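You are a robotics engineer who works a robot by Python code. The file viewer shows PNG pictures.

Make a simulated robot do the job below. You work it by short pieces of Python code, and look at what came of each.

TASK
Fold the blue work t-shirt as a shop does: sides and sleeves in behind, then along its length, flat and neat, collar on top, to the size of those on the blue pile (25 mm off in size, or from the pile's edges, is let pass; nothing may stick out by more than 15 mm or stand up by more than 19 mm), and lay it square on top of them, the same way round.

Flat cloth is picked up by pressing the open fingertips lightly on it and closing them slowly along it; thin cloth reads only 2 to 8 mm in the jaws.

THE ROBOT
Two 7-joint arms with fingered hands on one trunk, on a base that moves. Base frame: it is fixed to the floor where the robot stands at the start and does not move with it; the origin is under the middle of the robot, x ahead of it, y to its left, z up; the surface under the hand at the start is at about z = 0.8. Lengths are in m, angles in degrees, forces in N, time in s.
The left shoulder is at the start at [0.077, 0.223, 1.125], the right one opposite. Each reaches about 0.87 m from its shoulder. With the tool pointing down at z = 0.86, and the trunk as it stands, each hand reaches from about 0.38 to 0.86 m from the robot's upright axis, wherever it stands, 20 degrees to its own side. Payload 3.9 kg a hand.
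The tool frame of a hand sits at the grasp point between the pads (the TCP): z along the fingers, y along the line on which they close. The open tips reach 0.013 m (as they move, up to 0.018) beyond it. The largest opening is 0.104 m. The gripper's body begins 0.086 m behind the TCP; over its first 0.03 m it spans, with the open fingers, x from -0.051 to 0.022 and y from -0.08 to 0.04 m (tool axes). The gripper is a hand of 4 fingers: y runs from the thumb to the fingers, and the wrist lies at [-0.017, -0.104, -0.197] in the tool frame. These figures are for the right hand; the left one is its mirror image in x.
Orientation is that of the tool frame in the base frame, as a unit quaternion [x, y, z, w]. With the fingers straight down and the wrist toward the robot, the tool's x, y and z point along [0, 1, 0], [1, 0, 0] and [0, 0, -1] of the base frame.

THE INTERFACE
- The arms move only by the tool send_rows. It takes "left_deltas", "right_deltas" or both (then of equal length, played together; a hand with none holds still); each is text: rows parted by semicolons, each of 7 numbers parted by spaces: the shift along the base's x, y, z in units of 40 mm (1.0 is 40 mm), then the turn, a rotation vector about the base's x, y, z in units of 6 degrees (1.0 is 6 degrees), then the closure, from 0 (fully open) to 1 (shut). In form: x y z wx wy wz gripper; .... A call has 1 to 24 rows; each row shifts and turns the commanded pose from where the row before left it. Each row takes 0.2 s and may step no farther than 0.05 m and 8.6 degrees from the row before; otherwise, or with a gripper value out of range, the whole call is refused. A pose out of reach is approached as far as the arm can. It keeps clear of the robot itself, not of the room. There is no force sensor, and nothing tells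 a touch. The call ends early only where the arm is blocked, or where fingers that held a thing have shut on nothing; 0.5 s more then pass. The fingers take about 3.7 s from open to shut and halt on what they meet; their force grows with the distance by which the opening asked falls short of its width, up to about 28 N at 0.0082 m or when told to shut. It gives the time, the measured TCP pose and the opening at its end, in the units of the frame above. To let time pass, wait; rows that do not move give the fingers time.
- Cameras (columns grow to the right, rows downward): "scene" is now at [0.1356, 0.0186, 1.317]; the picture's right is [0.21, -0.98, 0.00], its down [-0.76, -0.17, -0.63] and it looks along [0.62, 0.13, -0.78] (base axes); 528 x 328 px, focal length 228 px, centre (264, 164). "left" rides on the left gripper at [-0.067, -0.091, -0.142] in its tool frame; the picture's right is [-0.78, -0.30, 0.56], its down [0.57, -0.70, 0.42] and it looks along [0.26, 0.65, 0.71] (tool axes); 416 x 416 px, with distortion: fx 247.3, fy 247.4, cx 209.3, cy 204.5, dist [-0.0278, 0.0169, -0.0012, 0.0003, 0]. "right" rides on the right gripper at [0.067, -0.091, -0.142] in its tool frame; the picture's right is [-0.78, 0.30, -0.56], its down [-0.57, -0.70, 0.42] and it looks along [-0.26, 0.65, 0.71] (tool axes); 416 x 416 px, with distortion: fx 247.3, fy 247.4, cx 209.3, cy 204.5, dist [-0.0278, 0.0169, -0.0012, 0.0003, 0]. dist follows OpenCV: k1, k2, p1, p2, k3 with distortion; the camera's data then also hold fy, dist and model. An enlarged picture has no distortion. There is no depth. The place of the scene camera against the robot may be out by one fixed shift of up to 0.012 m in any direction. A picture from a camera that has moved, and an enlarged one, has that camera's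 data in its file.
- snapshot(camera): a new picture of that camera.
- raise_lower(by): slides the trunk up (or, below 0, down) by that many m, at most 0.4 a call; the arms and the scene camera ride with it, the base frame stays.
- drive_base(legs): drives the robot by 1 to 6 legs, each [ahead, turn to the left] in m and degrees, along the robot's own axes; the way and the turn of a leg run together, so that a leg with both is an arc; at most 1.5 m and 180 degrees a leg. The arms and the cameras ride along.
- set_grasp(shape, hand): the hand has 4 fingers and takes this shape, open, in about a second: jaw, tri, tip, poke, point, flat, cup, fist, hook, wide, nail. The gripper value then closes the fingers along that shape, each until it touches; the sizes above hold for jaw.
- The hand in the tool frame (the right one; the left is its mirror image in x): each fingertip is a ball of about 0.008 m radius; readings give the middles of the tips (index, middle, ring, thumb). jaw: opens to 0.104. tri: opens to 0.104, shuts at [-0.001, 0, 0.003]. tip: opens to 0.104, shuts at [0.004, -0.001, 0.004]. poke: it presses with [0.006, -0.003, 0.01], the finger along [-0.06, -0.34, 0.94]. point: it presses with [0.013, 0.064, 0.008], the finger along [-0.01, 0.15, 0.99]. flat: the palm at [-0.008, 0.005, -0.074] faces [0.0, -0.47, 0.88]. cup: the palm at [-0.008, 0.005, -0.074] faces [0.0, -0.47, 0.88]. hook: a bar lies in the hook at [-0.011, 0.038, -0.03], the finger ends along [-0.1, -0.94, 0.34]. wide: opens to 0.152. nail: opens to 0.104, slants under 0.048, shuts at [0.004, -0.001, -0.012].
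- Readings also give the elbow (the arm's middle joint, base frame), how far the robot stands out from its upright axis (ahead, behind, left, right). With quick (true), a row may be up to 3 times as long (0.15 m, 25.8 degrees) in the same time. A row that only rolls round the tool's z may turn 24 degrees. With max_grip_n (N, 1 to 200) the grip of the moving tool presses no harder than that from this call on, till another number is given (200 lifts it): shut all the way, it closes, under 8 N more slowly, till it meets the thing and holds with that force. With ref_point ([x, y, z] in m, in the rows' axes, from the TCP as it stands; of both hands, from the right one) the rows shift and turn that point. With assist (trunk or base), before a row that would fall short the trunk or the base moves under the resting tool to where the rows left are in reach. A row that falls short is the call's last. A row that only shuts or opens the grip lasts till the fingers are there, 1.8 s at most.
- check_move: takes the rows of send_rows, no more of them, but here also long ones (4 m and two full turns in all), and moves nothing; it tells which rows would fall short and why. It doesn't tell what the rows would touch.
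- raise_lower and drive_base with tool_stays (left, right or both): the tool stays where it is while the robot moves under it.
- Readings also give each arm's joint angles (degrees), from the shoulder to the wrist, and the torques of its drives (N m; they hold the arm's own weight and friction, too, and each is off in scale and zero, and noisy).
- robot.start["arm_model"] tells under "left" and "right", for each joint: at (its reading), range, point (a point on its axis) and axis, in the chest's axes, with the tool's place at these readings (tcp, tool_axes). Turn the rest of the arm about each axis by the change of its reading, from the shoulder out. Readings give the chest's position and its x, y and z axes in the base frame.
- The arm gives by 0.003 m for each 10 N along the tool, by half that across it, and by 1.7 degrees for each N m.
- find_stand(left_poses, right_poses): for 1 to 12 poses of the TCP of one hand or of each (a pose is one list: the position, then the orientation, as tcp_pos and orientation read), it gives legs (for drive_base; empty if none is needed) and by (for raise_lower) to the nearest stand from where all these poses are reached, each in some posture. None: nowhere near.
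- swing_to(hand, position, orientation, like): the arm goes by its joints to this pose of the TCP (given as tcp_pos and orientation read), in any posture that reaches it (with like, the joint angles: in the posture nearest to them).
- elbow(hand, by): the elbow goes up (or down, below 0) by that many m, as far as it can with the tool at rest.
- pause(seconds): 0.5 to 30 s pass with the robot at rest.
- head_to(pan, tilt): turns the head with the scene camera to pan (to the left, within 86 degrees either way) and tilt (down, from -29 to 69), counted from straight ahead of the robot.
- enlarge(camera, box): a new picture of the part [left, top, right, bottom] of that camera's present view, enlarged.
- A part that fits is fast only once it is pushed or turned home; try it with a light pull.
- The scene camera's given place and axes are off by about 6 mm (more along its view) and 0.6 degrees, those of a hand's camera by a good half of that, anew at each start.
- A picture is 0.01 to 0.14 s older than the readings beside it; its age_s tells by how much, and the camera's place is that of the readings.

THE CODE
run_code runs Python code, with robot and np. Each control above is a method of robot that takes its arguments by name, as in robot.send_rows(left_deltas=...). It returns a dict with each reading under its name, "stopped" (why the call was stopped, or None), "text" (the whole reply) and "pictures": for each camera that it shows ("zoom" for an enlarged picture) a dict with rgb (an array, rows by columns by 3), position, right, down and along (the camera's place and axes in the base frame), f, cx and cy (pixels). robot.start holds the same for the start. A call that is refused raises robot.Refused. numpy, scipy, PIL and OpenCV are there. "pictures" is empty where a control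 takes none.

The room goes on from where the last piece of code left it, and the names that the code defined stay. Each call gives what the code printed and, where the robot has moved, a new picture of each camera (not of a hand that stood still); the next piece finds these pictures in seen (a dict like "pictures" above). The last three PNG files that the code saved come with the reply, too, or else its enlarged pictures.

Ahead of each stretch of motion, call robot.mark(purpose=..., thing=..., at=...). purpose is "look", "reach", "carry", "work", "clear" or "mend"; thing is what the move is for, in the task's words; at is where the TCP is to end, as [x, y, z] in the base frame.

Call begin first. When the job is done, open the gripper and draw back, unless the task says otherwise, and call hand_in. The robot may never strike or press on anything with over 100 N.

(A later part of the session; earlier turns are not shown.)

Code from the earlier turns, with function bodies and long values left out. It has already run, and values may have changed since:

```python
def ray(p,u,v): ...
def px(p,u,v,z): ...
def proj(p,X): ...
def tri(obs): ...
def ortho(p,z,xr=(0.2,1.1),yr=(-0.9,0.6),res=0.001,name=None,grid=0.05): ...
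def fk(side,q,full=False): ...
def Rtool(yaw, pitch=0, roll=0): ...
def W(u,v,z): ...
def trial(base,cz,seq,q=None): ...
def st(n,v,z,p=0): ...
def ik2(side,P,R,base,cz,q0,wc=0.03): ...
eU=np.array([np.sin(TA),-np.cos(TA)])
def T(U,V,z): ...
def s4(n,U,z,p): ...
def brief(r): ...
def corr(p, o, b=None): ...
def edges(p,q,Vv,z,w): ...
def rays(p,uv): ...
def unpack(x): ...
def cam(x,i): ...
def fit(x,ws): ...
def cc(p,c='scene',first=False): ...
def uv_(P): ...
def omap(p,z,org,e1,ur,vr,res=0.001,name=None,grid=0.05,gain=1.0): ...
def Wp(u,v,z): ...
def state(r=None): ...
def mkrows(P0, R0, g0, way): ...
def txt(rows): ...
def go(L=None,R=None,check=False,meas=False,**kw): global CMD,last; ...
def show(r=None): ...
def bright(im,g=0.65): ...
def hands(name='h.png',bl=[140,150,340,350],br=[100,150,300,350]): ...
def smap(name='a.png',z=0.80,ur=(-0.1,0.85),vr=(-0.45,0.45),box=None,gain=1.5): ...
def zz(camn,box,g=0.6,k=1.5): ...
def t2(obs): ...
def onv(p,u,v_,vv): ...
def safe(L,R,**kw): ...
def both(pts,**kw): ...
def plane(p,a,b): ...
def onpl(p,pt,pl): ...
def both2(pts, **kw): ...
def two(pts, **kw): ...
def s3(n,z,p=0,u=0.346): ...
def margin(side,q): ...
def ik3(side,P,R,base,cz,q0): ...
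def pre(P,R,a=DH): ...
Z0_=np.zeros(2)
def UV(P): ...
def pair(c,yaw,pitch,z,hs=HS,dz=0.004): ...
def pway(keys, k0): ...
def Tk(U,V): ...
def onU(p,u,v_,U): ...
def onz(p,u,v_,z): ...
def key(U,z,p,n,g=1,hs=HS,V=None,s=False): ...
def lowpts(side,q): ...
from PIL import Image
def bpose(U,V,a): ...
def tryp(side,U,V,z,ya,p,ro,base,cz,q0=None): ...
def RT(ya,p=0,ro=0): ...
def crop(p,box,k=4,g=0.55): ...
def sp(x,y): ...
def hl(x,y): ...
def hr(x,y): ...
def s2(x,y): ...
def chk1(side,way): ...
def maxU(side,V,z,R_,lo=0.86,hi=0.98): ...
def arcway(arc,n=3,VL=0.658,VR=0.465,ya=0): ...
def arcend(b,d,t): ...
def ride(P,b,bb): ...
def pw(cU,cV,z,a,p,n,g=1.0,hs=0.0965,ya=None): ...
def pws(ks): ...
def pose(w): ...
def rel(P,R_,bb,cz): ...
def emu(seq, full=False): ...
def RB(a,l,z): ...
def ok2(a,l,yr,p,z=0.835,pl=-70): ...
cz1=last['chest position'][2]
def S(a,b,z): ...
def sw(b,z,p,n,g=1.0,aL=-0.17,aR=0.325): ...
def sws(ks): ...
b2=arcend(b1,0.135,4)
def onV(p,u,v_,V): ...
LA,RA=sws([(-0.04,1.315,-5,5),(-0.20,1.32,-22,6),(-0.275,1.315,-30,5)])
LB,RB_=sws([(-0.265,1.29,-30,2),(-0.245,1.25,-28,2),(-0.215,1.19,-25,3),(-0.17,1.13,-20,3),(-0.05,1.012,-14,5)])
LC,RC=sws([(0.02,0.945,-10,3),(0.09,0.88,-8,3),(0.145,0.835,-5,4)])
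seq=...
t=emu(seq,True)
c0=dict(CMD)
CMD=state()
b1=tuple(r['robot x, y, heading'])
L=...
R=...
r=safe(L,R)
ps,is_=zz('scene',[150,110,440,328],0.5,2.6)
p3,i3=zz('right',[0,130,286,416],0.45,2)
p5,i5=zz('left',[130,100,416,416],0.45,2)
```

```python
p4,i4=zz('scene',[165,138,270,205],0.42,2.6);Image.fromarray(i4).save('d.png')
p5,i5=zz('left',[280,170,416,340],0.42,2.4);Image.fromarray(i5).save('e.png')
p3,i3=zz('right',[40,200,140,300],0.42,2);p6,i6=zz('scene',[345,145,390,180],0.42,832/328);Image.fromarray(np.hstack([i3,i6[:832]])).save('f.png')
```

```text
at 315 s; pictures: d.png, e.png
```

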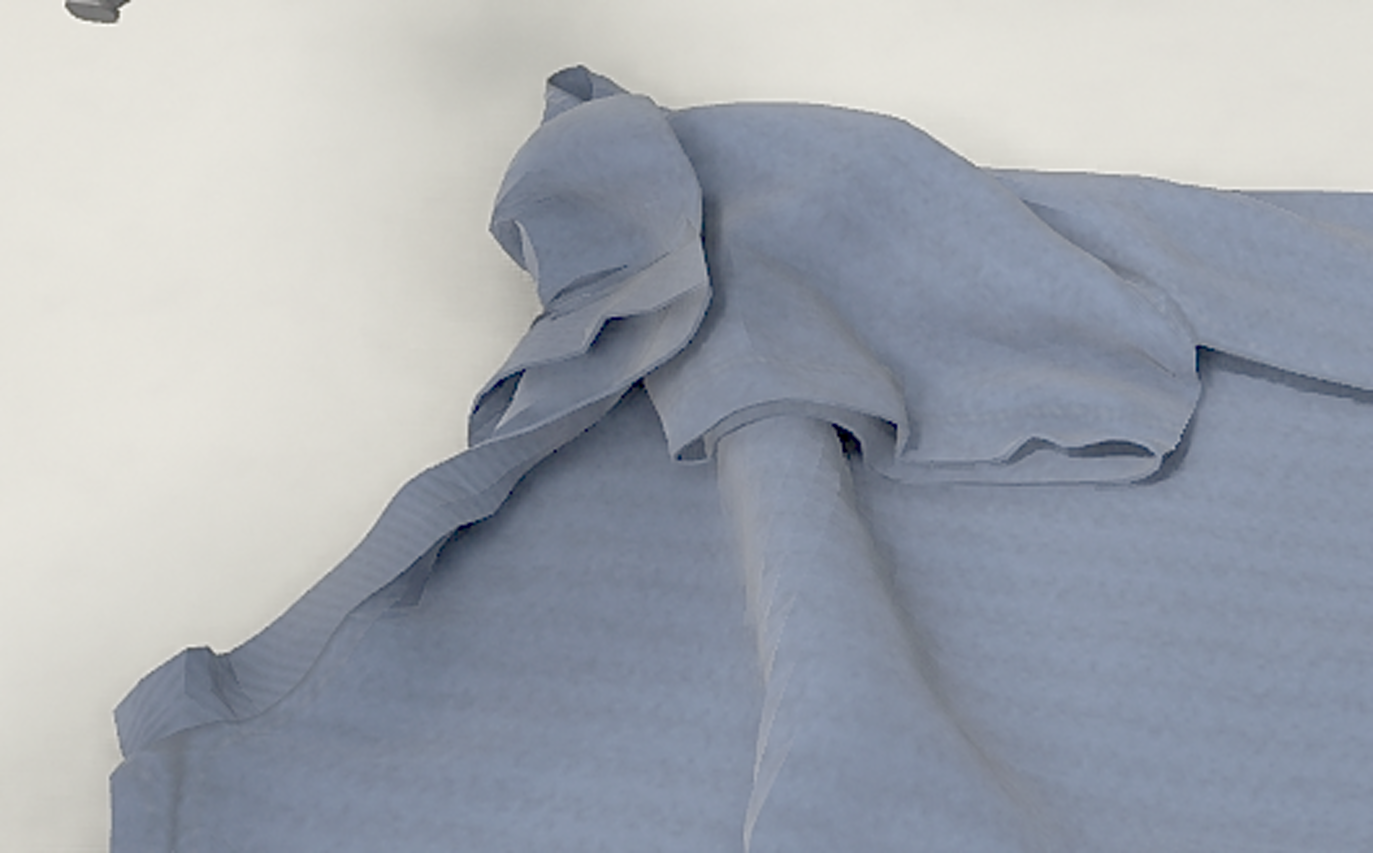

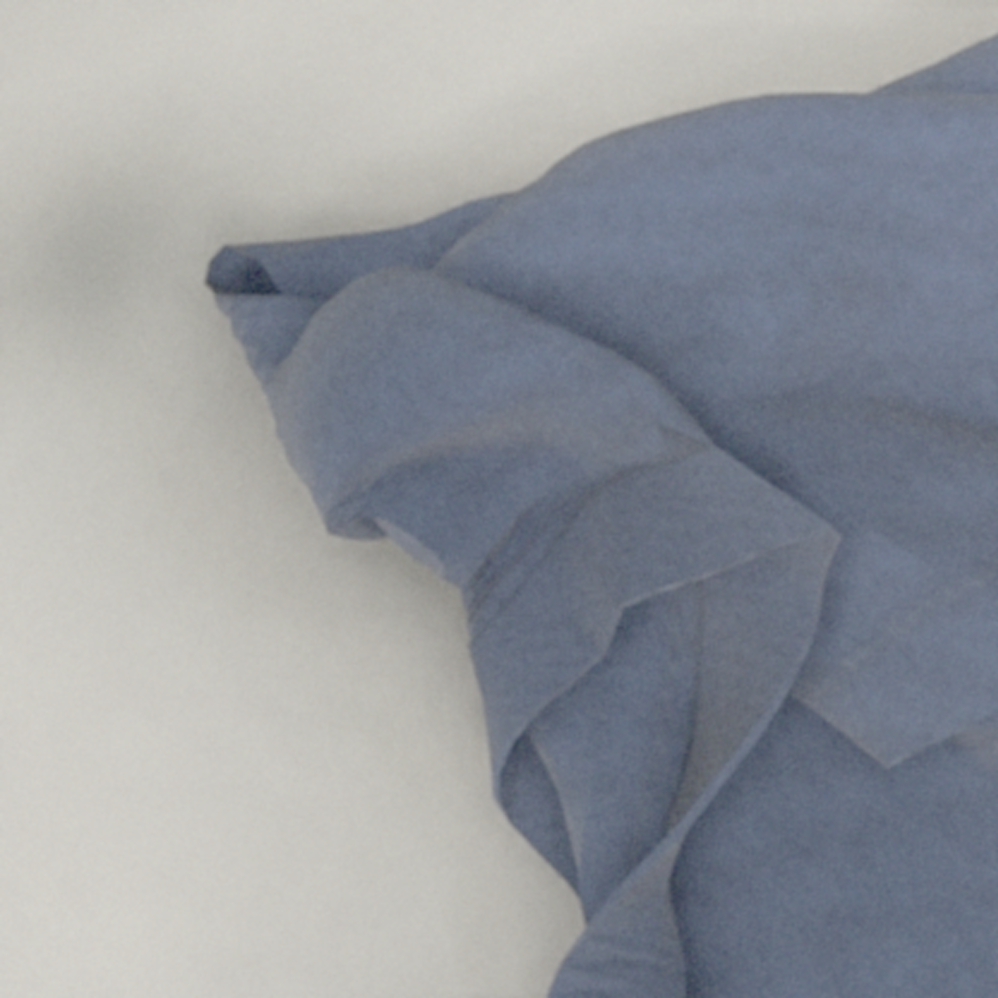

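```python
Image.fromarray(i3).save('d.png');Image.fromarray(i6).save('e.png')
c4=cc(p4);c5=cc(p5,'left')
for nm,a_,b_ in (('neck point',(708,285),(838,535)),('rib/shoulder',(700,232),(712,447)),('front rib kink',(605,320),(625,608)),('corner',(565,72),(220,255)),('left bulge',(492,228),(335,533)),('cuff top',(672,458),(890,767)),('shoulder top',(655,100),(440,270))):
    X,e=tri([(c4,a_[0]/2.6,a_[1]/2.6),(c5,b_[0]/2.4,b_[1]/2.4)]);print(nm,UV(X),e)
```

```text
neck point [[-0.0569  0.8266  0.8506]] [array([-4.6,  2.8]), array([ 4.6, -8.5])]
rib/shoulder [[-0.0604  0.8462  0.8487]] [array([-4.9,  3.1]), array([ 4.5, -8.9])]
front rib kink [[-0.0853  0.8363  0.8304]] [array([-3.9,  1.8]), array([ 3.8, -5.9])]
corner [[-0.1041  0.9362  0.8231]] [array([-2. ,  1.3]), array([ 1.4, -3. ])]
left bulge [[-0.1165  0.8703  0.8307]] [array([-3.7,  1.4]), array([ 3.4, -4.7])]
cuff top [[-0.0691  0.8031  0.815 ]] [array([-4.3,  2. ]), array([ 4.5, -6.8])]
shoulder top [[-0.0739  0.8942  0.8492]] [array([-3.6,  2.6]), array([ 2.6, -6.4])]
at 315 s; pictures: d.png, e.png
```

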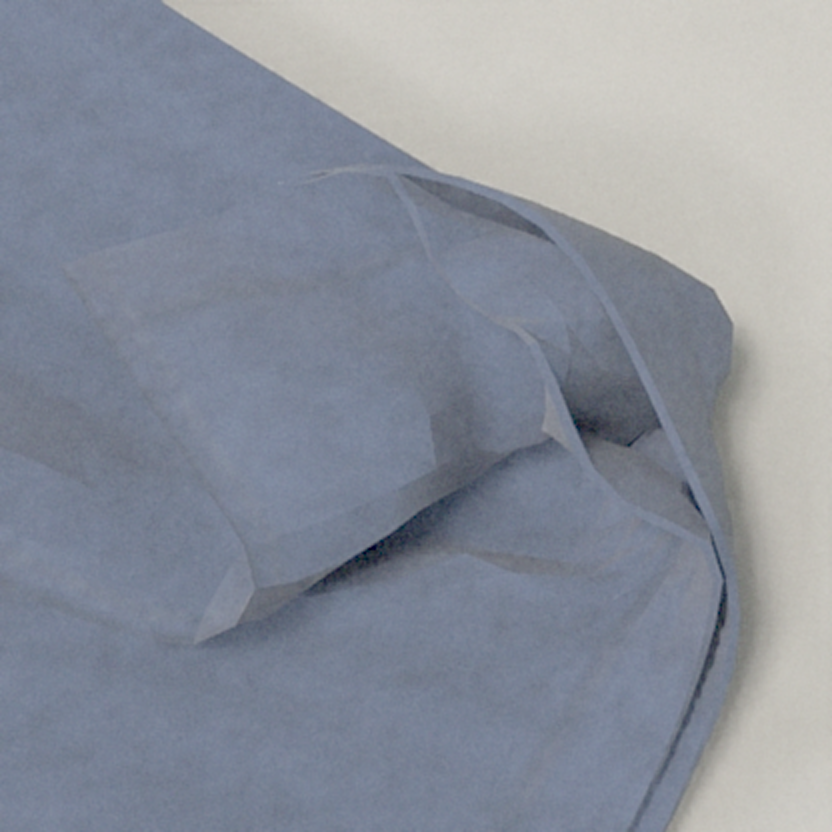

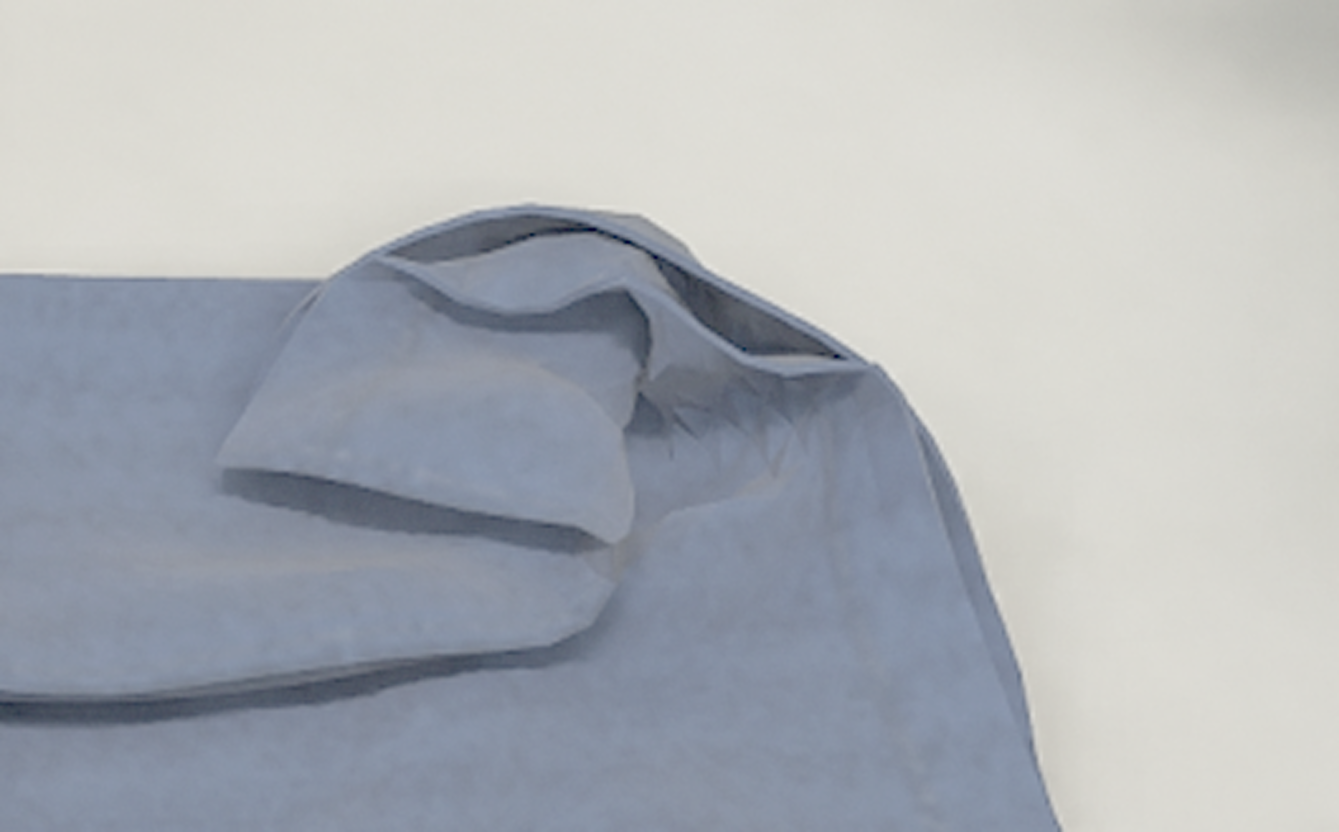

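```python
c3=cc(p3,'right');c6=cc(p6);k=832/328
for nm,a_,b_ in (('tip',(68,265),(218,467)),('near right',(253,585),(622,542)),('hem edge',(395,172),(380,257)),('kink',(525,330),(628,290)),('flap edge end',(195,640),(560,645)),('hem join',(722,580),(872,363))):
    X,e=tri([(c3,a_[0]/2,a_[1]/2),(c6,b_[0]/k,b_[1]/k)]);print(nm,UV(X),e)
print(onz(c3,300/2,760/2,0.805),onz(c3,660/2,780/2,0.805))
```

```text
tip [[0.3587 0.8149 0.8151]] [array([0.2, 3.4]), array([-1.7, -1.8])]
near right [[0.3982 0.7849 0.8309]] [array([1.1, 5.4]), array([-3.3, -2.4])]
hem edge [[0.3852 0.839  0.8299]] [array([0.2, 3.9]), array([-2.1, -2.3])]
kink [[0.41   0.823  0.8393]] [array([1.1, 8.6]), array([-5.1, -4.5])]
flap edge end [[0.3954 0.7816 0.8131]] [array([0.2, 1.1]), array([-0.7, -0.5])]
hem join [[0.4457 0.8109 0.8313]] [array([-2.2, -7.1]), array([5.4, 3.1])]
[0.4137 0.7753 0.805 ] [0.4564 0.7898 0.805 ]
at 315 s; pictures: none, as the robot has not moved
```

```python
def tipat(side,Ptip,R_,g):
    # TCP pose that puts the middle fingertip centre at Ptip
    y=0.06-0.052*g;x=0.011 if side=='left' else -0.011
    return np.array(Ptip)-R_@np.array([x,y,0.004])
robot.mark(purpose='mend',thing='blue work t-shirt (turned-over shoulder and hem corner)',at=list(T(0.372,0.818,0.824)))
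RL=RT(5,-20);RR=RT(82,0,-14)
L=[(T(-0.11,0.85,0.93),RT(45,-8),0.3,6),(tipat('left',T(-0.03,0.855,0.885),RL,0.3),RL,0.3,6),(tipat('left',T(-0.032,0.855,0.85),RL,0.3),RL,0.3,4)]
R=[(T(0.40,0.815,0.90),RT(84,0,-7),0.38,6),(T(0.372,0.818,0.855),RR,0.42,6),(T(0.372,0.818,0.824),RR,0.42,4)]
r=safe(L,R)
if r:
    a,b=hands('h.png',bl=[130,130,350,350],br=[90,150,290,350])
```

```text
left uv [0.231  0.1469] z 0.8694 err [0.3 0.5 0.5] [ 0.1 -0.1 -0. ] w 0.0736 q [61.4, 46.0, -57.3, 82.1, 84.7, -77.1, -36.8] tq [18.21, 5.86, 8.92, 2.49, -0.54, 0.33, 0.01]
   tips [[-0.0104, 0.0432, 0.0045], [0.0117, 0.0441, 0.0033], [0.0331, 0.0434, 0.0008], [0.0001, -0.0446, 0.0027]] tip z [0.8504 0.8512 0.8539 0.8821]
right uv [0.6683 0.0735] z 0.8228 err [ 1.1  1.1 -1.2] [ 0.3 -0.  -0. ] w 0.0604 q [74.4, 67.5, -103.2, 100.9, 36.6, -50.5, 79.2] tq [16.11, 5.89, 9.87, -1.56, -0.95, -0.11, 0.11]
   tips [[0.011, 0.038, 0.0035], [-0.0115, 0.0381, 0.0048], [-0.0339, 0.0381, -0.0001], [-0.0007, -0.0392, 0.0023]] tip z [0.8168 0.8209 0.831  0.8207]
t 319.5 chest [0.2057, 0.0295, 1.167] [0.2075, 0.0279, 12.2]
at 320 s; pictures: scene, right, left, h.png
```

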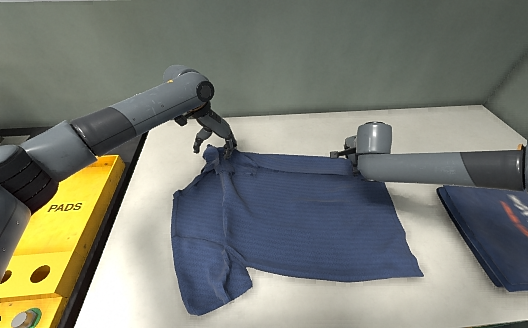

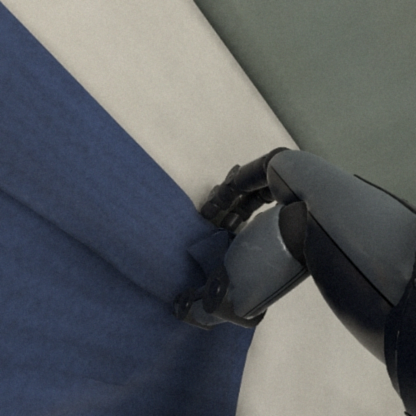

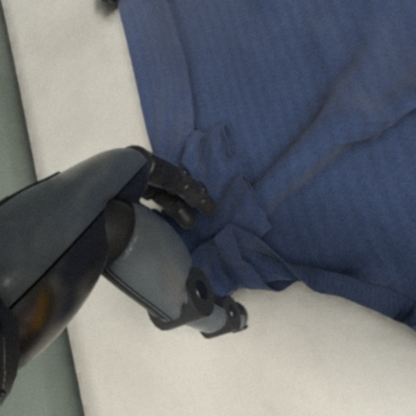

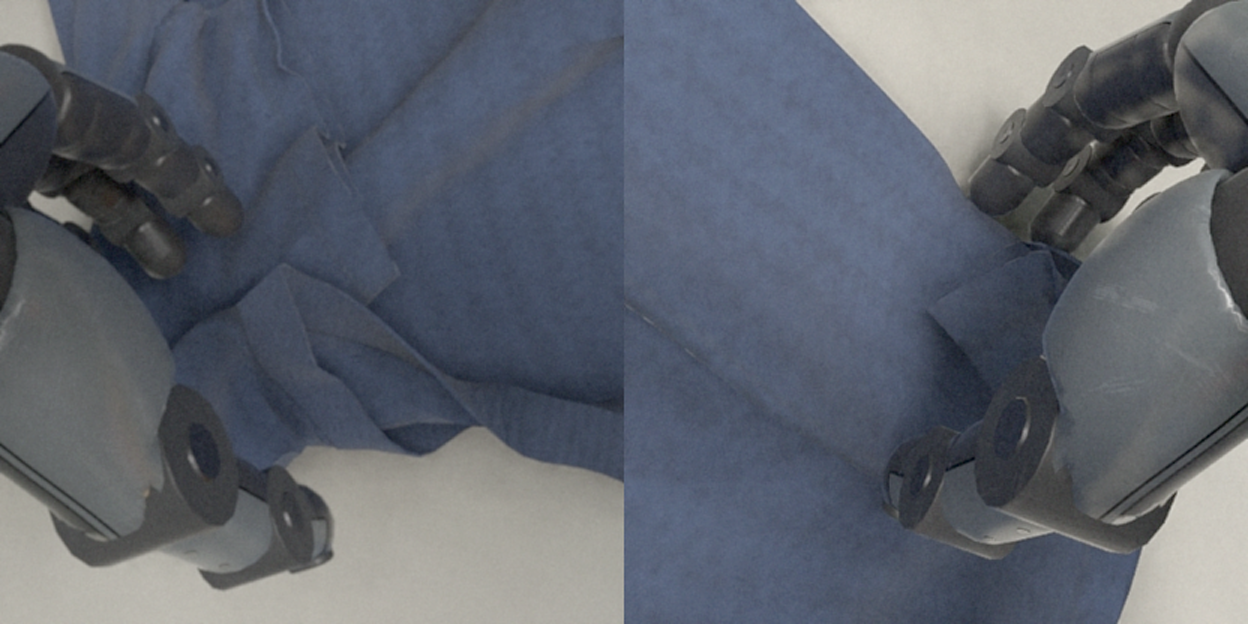

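```python
L=[(tipat('left',T(-0.045,0.855,0.838),RL,0.3),RL,0.3,3),(tipat('left',T(-0.08,0.857,0.834),RL,0.3),RL,0.3,4),(tipat('left',T(-0.135,0.86,0.826),RL,0.3),RL,0.3,6)]
R=[(T(0.376,0.818,0.8255),RR,0.5,2),(T(0.377,0.815,0.825),RR,1.0,10),(T(0.377,0.815,0.825),RR,1.0,1)]
r=safe(L,R)
if r:
    a,b=hands('h.png',bl=[130,130,380,380],br=[90,150,290,350])
    p4,i4=zz('scene',[140,120,270,215],0.42,2.2);Image.fromarray(i4).save('d.png')
```

```text
left uv [0.129  0.1642] z 0.8445 err [ 0.5  0.9 -0.4] [ 0.1 -0.  -0. ] w 0.0736 q [56.3, 54.8, -55.6, 80.1, 89.1, -75.6, -48.7] tq [17.65, 6.72, 8.7, 2.42, -0.49, 0.25, 0.04]
   tips [[-0.0104, 0.0432, 0.0045], [0.0117, 0.0441, 0.0033], [0.0331, 0.0434, 0.0008], [0.0001, -0.0446, 0.0027]] tip z [0.8255 0.8263 0.8289 0.8573]
right uv [0.6724 0.0696] z 0.8234 err [ 0.6  1.4 -1.6] [ 0.3 -0.  -0. ] w 0.0088 q [74.4, 68.7, -103.1, 101.8, 36.5, -50.4, 78.9] tq [15.6, 5.74, 9.1, -1.26, -0.83, -0.11, 0.11]
   tips [[0.0082, 0.0135, 0.0034], [-0.0114, 0.0148, 0.0036], [-0.0305, 0.0102, 0.0008], [0.0012, -0.0037, 0.0002]] tip z [0.8182 0.8226 0.8299 0.8229]
t 323.3 chest [0.2056, 0.0298, 1.1641] [0.2075, 0.0279, 12.2]
at 323 s; pictures: scene, right, left, h.png, d.png
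```

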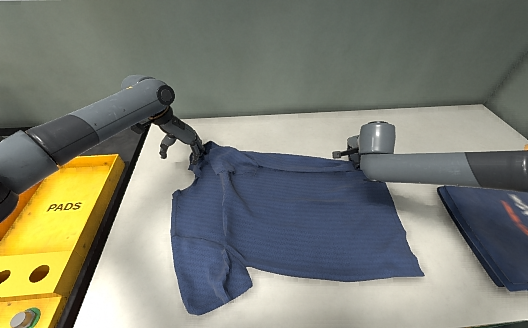

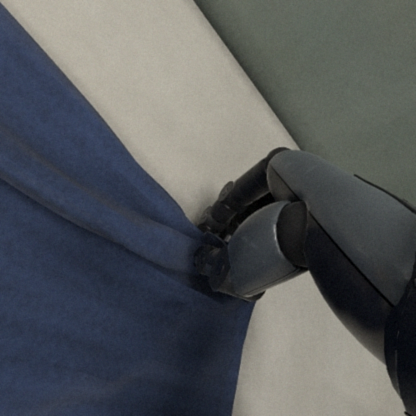

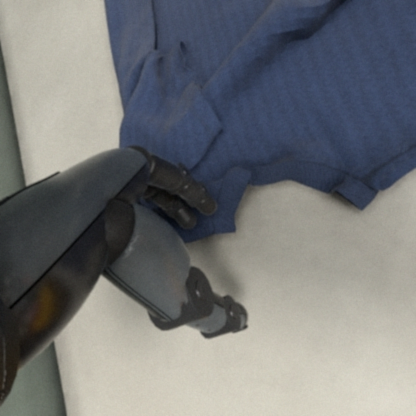

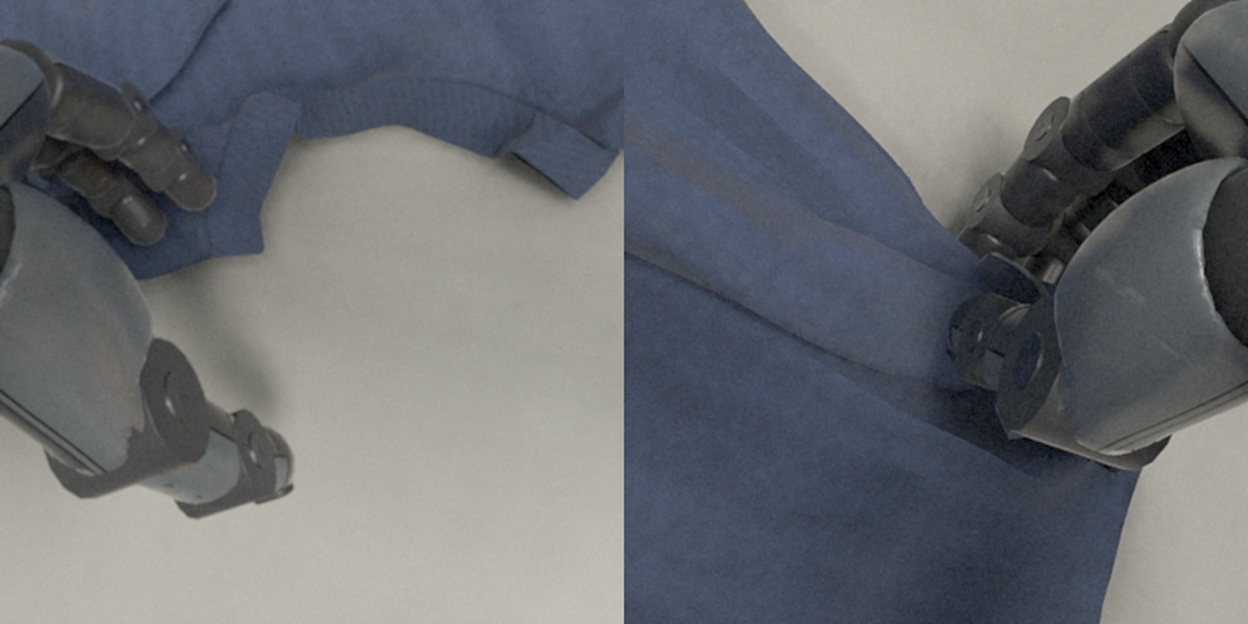

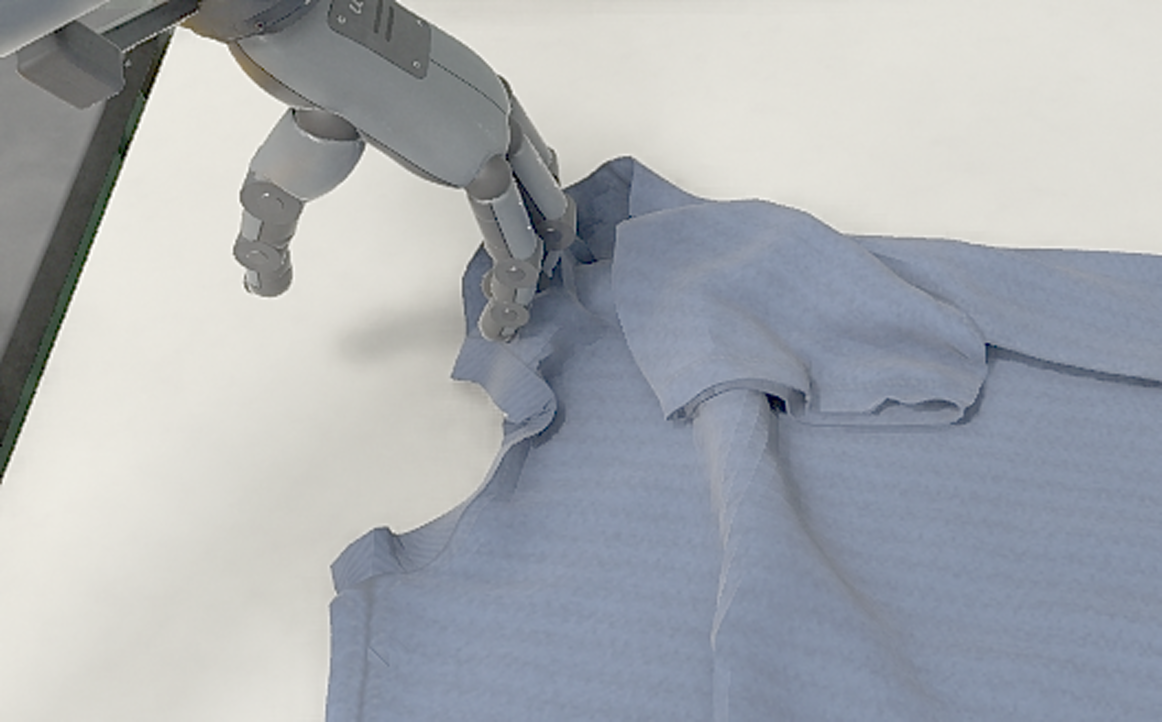

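```python
robot.mark(purpose='mend',thing='blue work t-shirt (smooth the pleat out)',at=list(T(-0.25,0.9,0.825)))
L=[(tipat('left',T(-0.136,0.858,0.8075),RL,0.3),RL,0.3,4),(tipat('left',T(-0.208,0.895,0.8075),RL,0.3),RL,0.3,9)]
r=safe(L,None)
if r:
    ps,is_=zz('scene',[120,110,440,328],0.5,2.6)
    omap(cc(ps),0.806,Z0_,eU,(-0.33,0.52),(0.36,1.05),res=0.0007,name='b.png',gain=2.0)
    p5,i5=zz('left',[100,30,416,346],0.45,2);Image.fromarray(i5).save('d.png')
```

```text
left uv [0.06   0.2067] z 0.8264 err [-0.6  1.1 -0. ] [ 0.1 -0.  -0. ] w 0.0736 q [57.8, 50.9, -54.0, 60.9, 90.8, -77.4, -64.5] tq [17.91, 7.99, 7.21, 2.56, -0.46, 0.24, 0.05]
   tips [[-0.0104, 0.0432, 0.0045], [0.0117, 0.0441, 0.0033], [0.0331, 0.0434, 0.0008], [0.0001, -0.0446, 0.0027]] tip z [0.8074 0.8082 0.8108 0.8392]
right uv [0.6722 0.0697] z 0.8235 err [ 0.6  1.6 -1.5] [ 0.2  0.1 -0. ] w 0.0068 q [74.4, 68.7, -103.1, 101.9, 36.5, -50.4, 78.9] tq [15.79, 5.83, 9.04, -1.13, -0.78, -0.11, 0.09]
   tips [[0.0082, 0.0135, 0.0034], [-0.0111, 0.0137, 0.004], [-0.0291, 0.0078, 0.0012], [0.0012, -0.0037, 0.0002]] tip z [0.8182 0.8223 0.8293 0.823 ]
t 326.3 chest [0.2056, 0.0299, 1.1641] [0.2075, 0.0279, 12.2]
at 326 s; pictures: scene, left, b.png, d.png
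```

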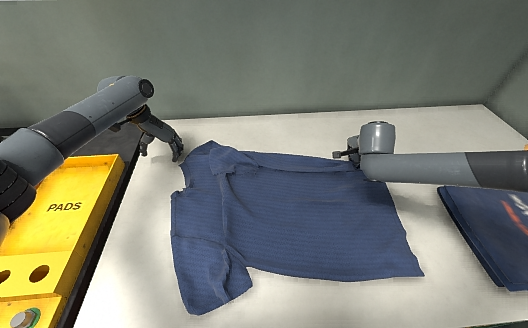

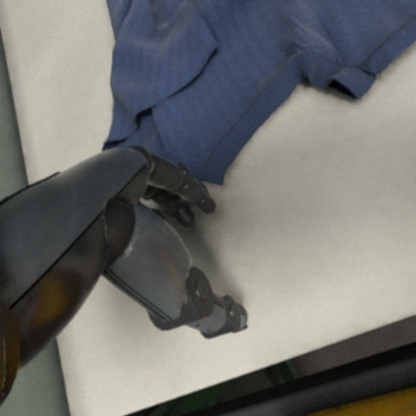

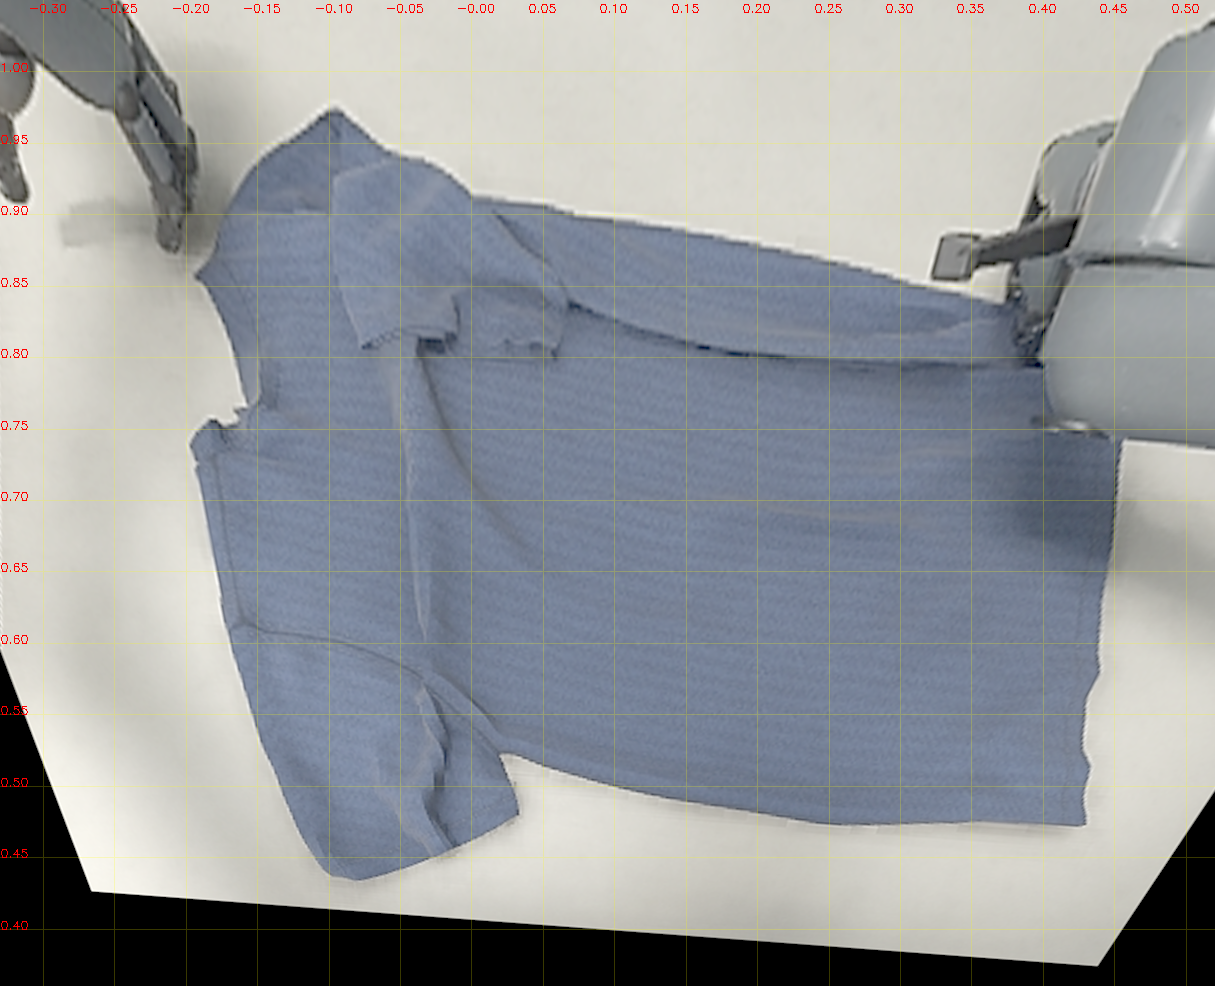

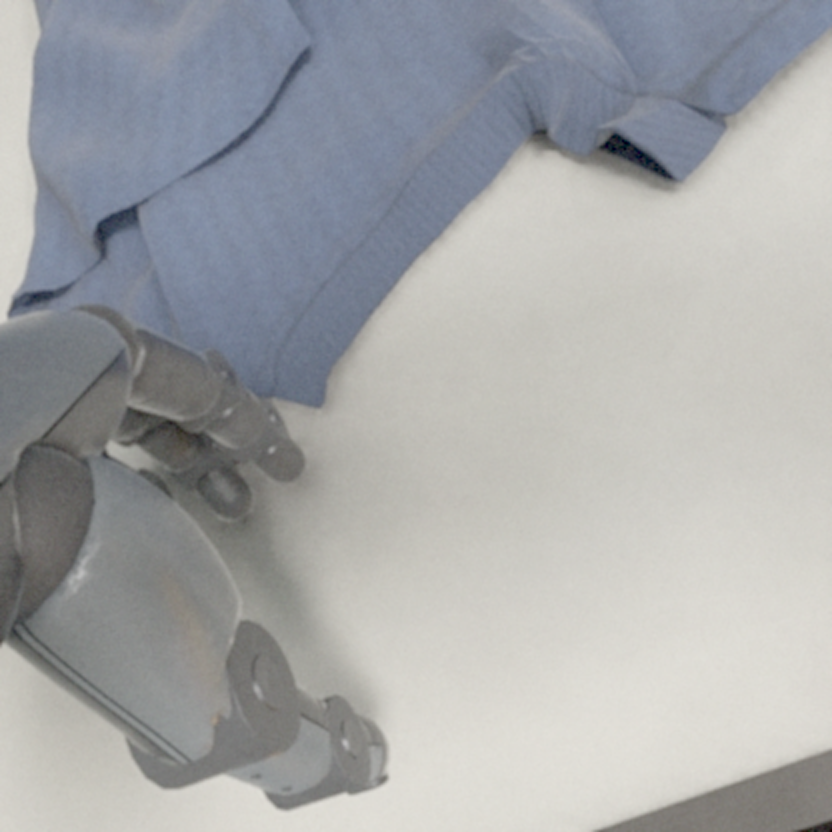

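```python
L=[(tipat('left',T(-0.19,0.88,0.835),RL,0.3),RL,0.3,2),(tipat('left',T(-0.125,0.825,0.835),RL,0.3),RL,0.3,3),(tipat('left',T(-0.118,0.82,0.8035),RL,0.3),RL,0.3,5)]
r=safe(L,None)
```

```text
left uv [0.1413 0.1223] z 0.8238 err [0.3 0.7 1.4] [ 0.1 -0.1  0.1] w 0.0728 q [51.1, 58.3, -56.0, 91.5, 86.2, -71.9, -42.1] tq [14.21, 6.6, 8.01, 2.53, -0.33, 0.28, -0.01]
   tips [[-0.0104, 0.0439, 0.0042], [0.0117, 0.0441, 0.0033], [0.0331, 0.0434, 0.0008], [0.0001, -0.0446, 0.0027]] tip z [0.8048 0.8056 0.8083 0.8365]
right uv [0.6723 0.0692] z 0.8238 err [ 0.2  1.3 -1.2] [ 0.3 -0.  -0. ] w 0.0068 q [74.4, 68.7, -103.1, 101.8, 36.5, -50.4, 78.9] tq [15.31, 5.37, 9.0, -1.72, -0.89, -0.1, 0.13]
   tips [[0.0082, 0.0135, 0.0034], [-0.0111, 0.0137, 0.004], [-0.0291, 0.0078, 0.0012], [0.0012, -0.0037, 0.0002]] tip z [0.8186 0.8226 0.8295 0.8233]
t 328.7 chest [0.205, 0.0295, 1.1644] [0.2075, 0.0279, 12.2]
at 329 s; pictures: scene, left
```

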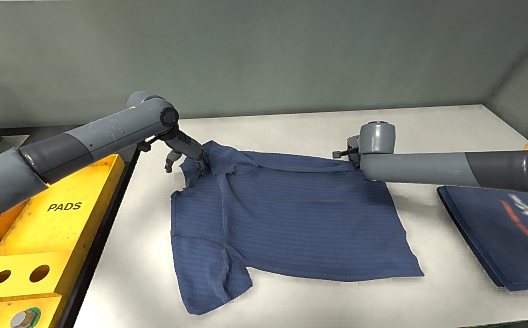

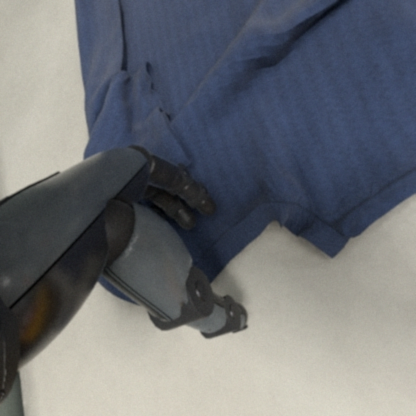

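```python
L=[(tipat('left',T(-0.178,0.832,0.803),RL,0.3),RL,0.3,8)]
r=safe(L,None)
if r:
    ps,is_=zz('scene',[120,110,440,328],0.5,2.6)
    omap(cc(ps),0.806,Z0_,eU,(-0.33,0.52),(0.36,1.05),res=0.0007,name='b.png',gain=2.0)
    p5,i5=zz('left',[100,0,416,316],0.45,2);Image.fromarray(i5).save('d.png')
```

```text
left uv [0.0846 0.141 ] z 0.8235 err [ 0.7 -0.8  1.6] [-0.4 -0.2 -0.1] w 0.0732 q [50.2, 62.0, -54.7, 86.5, 90.7, -72.2, -51.1] tq [14.17, 8.64, 7.59, 0.98, -0.97, -0.08, 0.03]
   tips [[-0.0106, 0.0436, 0.0041], [0.0115, 0.0443, 0.0036], [0.0331, 0.0434, 0.0008], [0.0001, -0.0446, 0.0027]] tip z [0.805  0.8053 0.8082 0.8359]
right uv [0.6725 0.069 ] z 0.824 err [ 0.1  1.1 -1. ] [ 0.3 -0.  -0. ] w 0.0068 q [74.4, 68.8, -103.1, 102.0, 36.6, -50.5, 78.8] tq [16.19, 6.51, 9.25, -1.66, -0.86, -0.34, 0.08]
   tips [[0.0082, 0.0135, 0.0034], [-0.0111, 0.0137, 0.004], [-0.0291, 0.0078, 0.0012], [0.0012, -0.0037, 0.0002]] tip z [0.8188 0.8228 0.8297 0.8235]
t 330.7 chest [0.2053, 0.0295, 1.1642] [0.2075, 0.0279, 12.2]
at 331 s; pictures: scene, left, b.png, d.png
```

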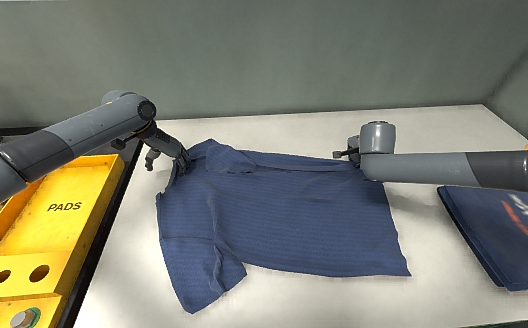

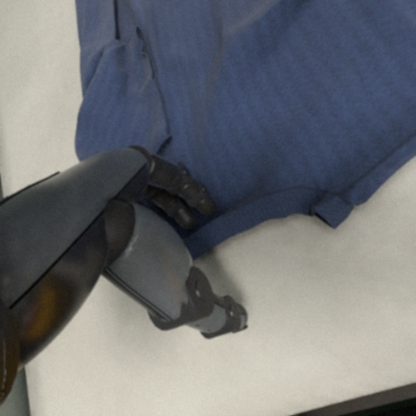

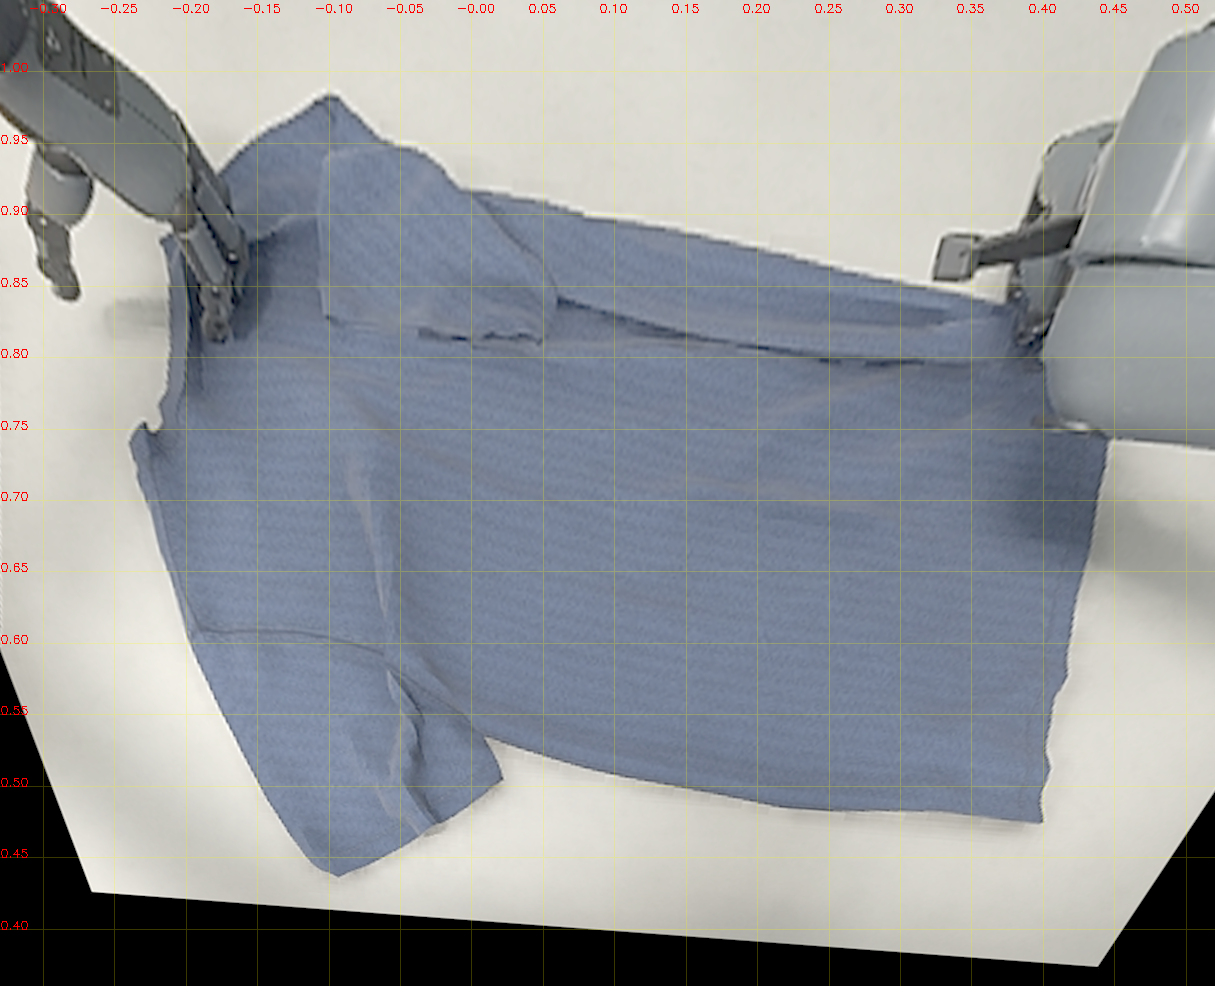

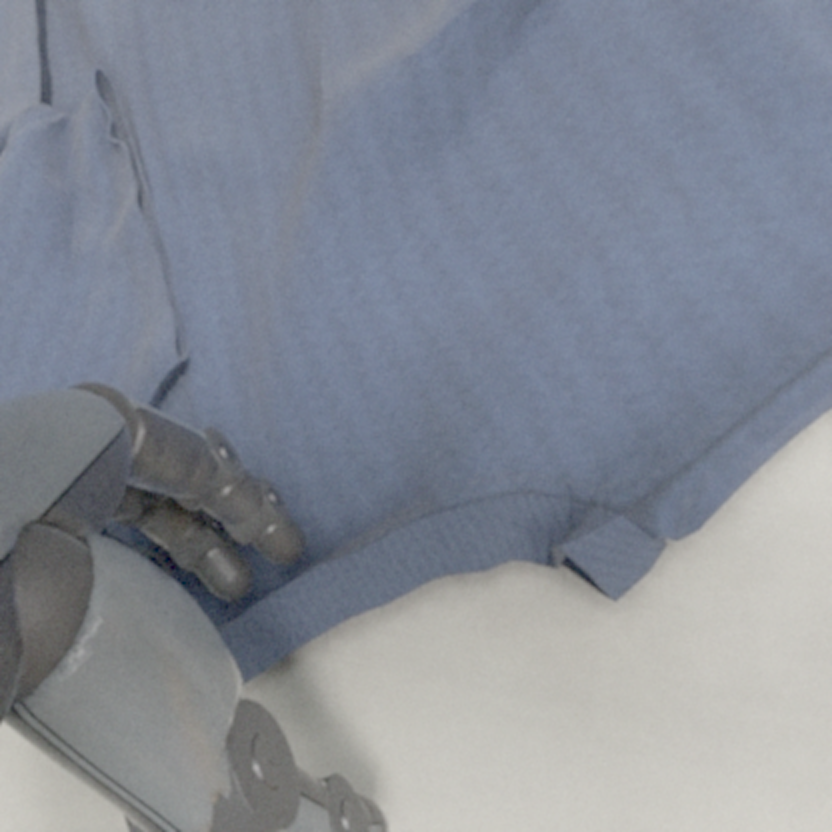

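```python
robot.mark(purpose='reach',thing='blue work t-shirt (cuff of the far sleeve)',at=list(T(-0.07,0.835,0.812)))
L=[(tipat('left',T(-0.178,0.832,0.84),RL,0.3),RL,0.3,3),(T(-0.14,0.83,0.89),RT(45,-6),0.3,6),(T(-0.07,0.83,0.865),RT(82,4),0.3,6)]
R=[(T(0.385,0.812,0.827),RR,0.8,3),(T(0.39,0.812,0.829),RR,0.48,6),(T(0.41,0.812,0.90),RT(84,0,-6),0.4,6)]
r=safe(L,R)
if r:
    ps,is_=zz('scene',[120,110,440,328],0.5,2.6)
    omap(cc(ps),0.806,Z0_,eU,(-0.33,0.52),(0.36,1.05),res=0.0007,name='b.png',gain=2.0)
    p5,i5=zz('left',[150,150,416,416],0.42,2);p3,i3=zz('right',[40,170,260,390],0.42,2);Image.fromarray(np.hstack([i5,i3])).save('d.png')
```

```text
left uv [0.2311 0.1359] z 0.8648 err [ 0.   0.3 -0.2] [-0.1 -0.2  0. ] w 0.0736 q [39.6, 55.8, -54.8, 111.6, 27.3, -65.0, 64.3] tq [13.85, 5.75, 9.04, 3.91, -1.17, 0.54, -0.01]
   tips [[-0.0106, 0.0436, 0.0041], [0.0106, 0.044, 0.0044], [0.0331, 0.0434, 0.0008], [0.0001, -0.0446, 0.0027]] tip z [0.8639 0.8636 0.8671 0.8588]
right uv [0.7051 0.0619] z 0.8986 err [-0.1  0.8 -1.4] [ 0.1  0.1 -0.2] w 0.0632 q [81.6, 81.3, -102.5, 107.3, 51.4, -42.2, 66.6] tq [15.11, 4.97, 10.61, -2.57, -1.01, 0.15, 0.13]
   tips [[0.0098, 0.0392, 0.004], [-0.0112, 0.0393, 0.0041], [-0.0329, 0.0387, 0.0001], [0.0003, -0.0399, 0.0036]] tip z [0.8936 0.8956 0.9018 0.895 ]
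t 334.7 chest [0.2054, 0.0301, 1.1634] [0.2075, 0.0279, 12.2]
at 335 s; pictures: scene, right, left, b.png, d.png
```

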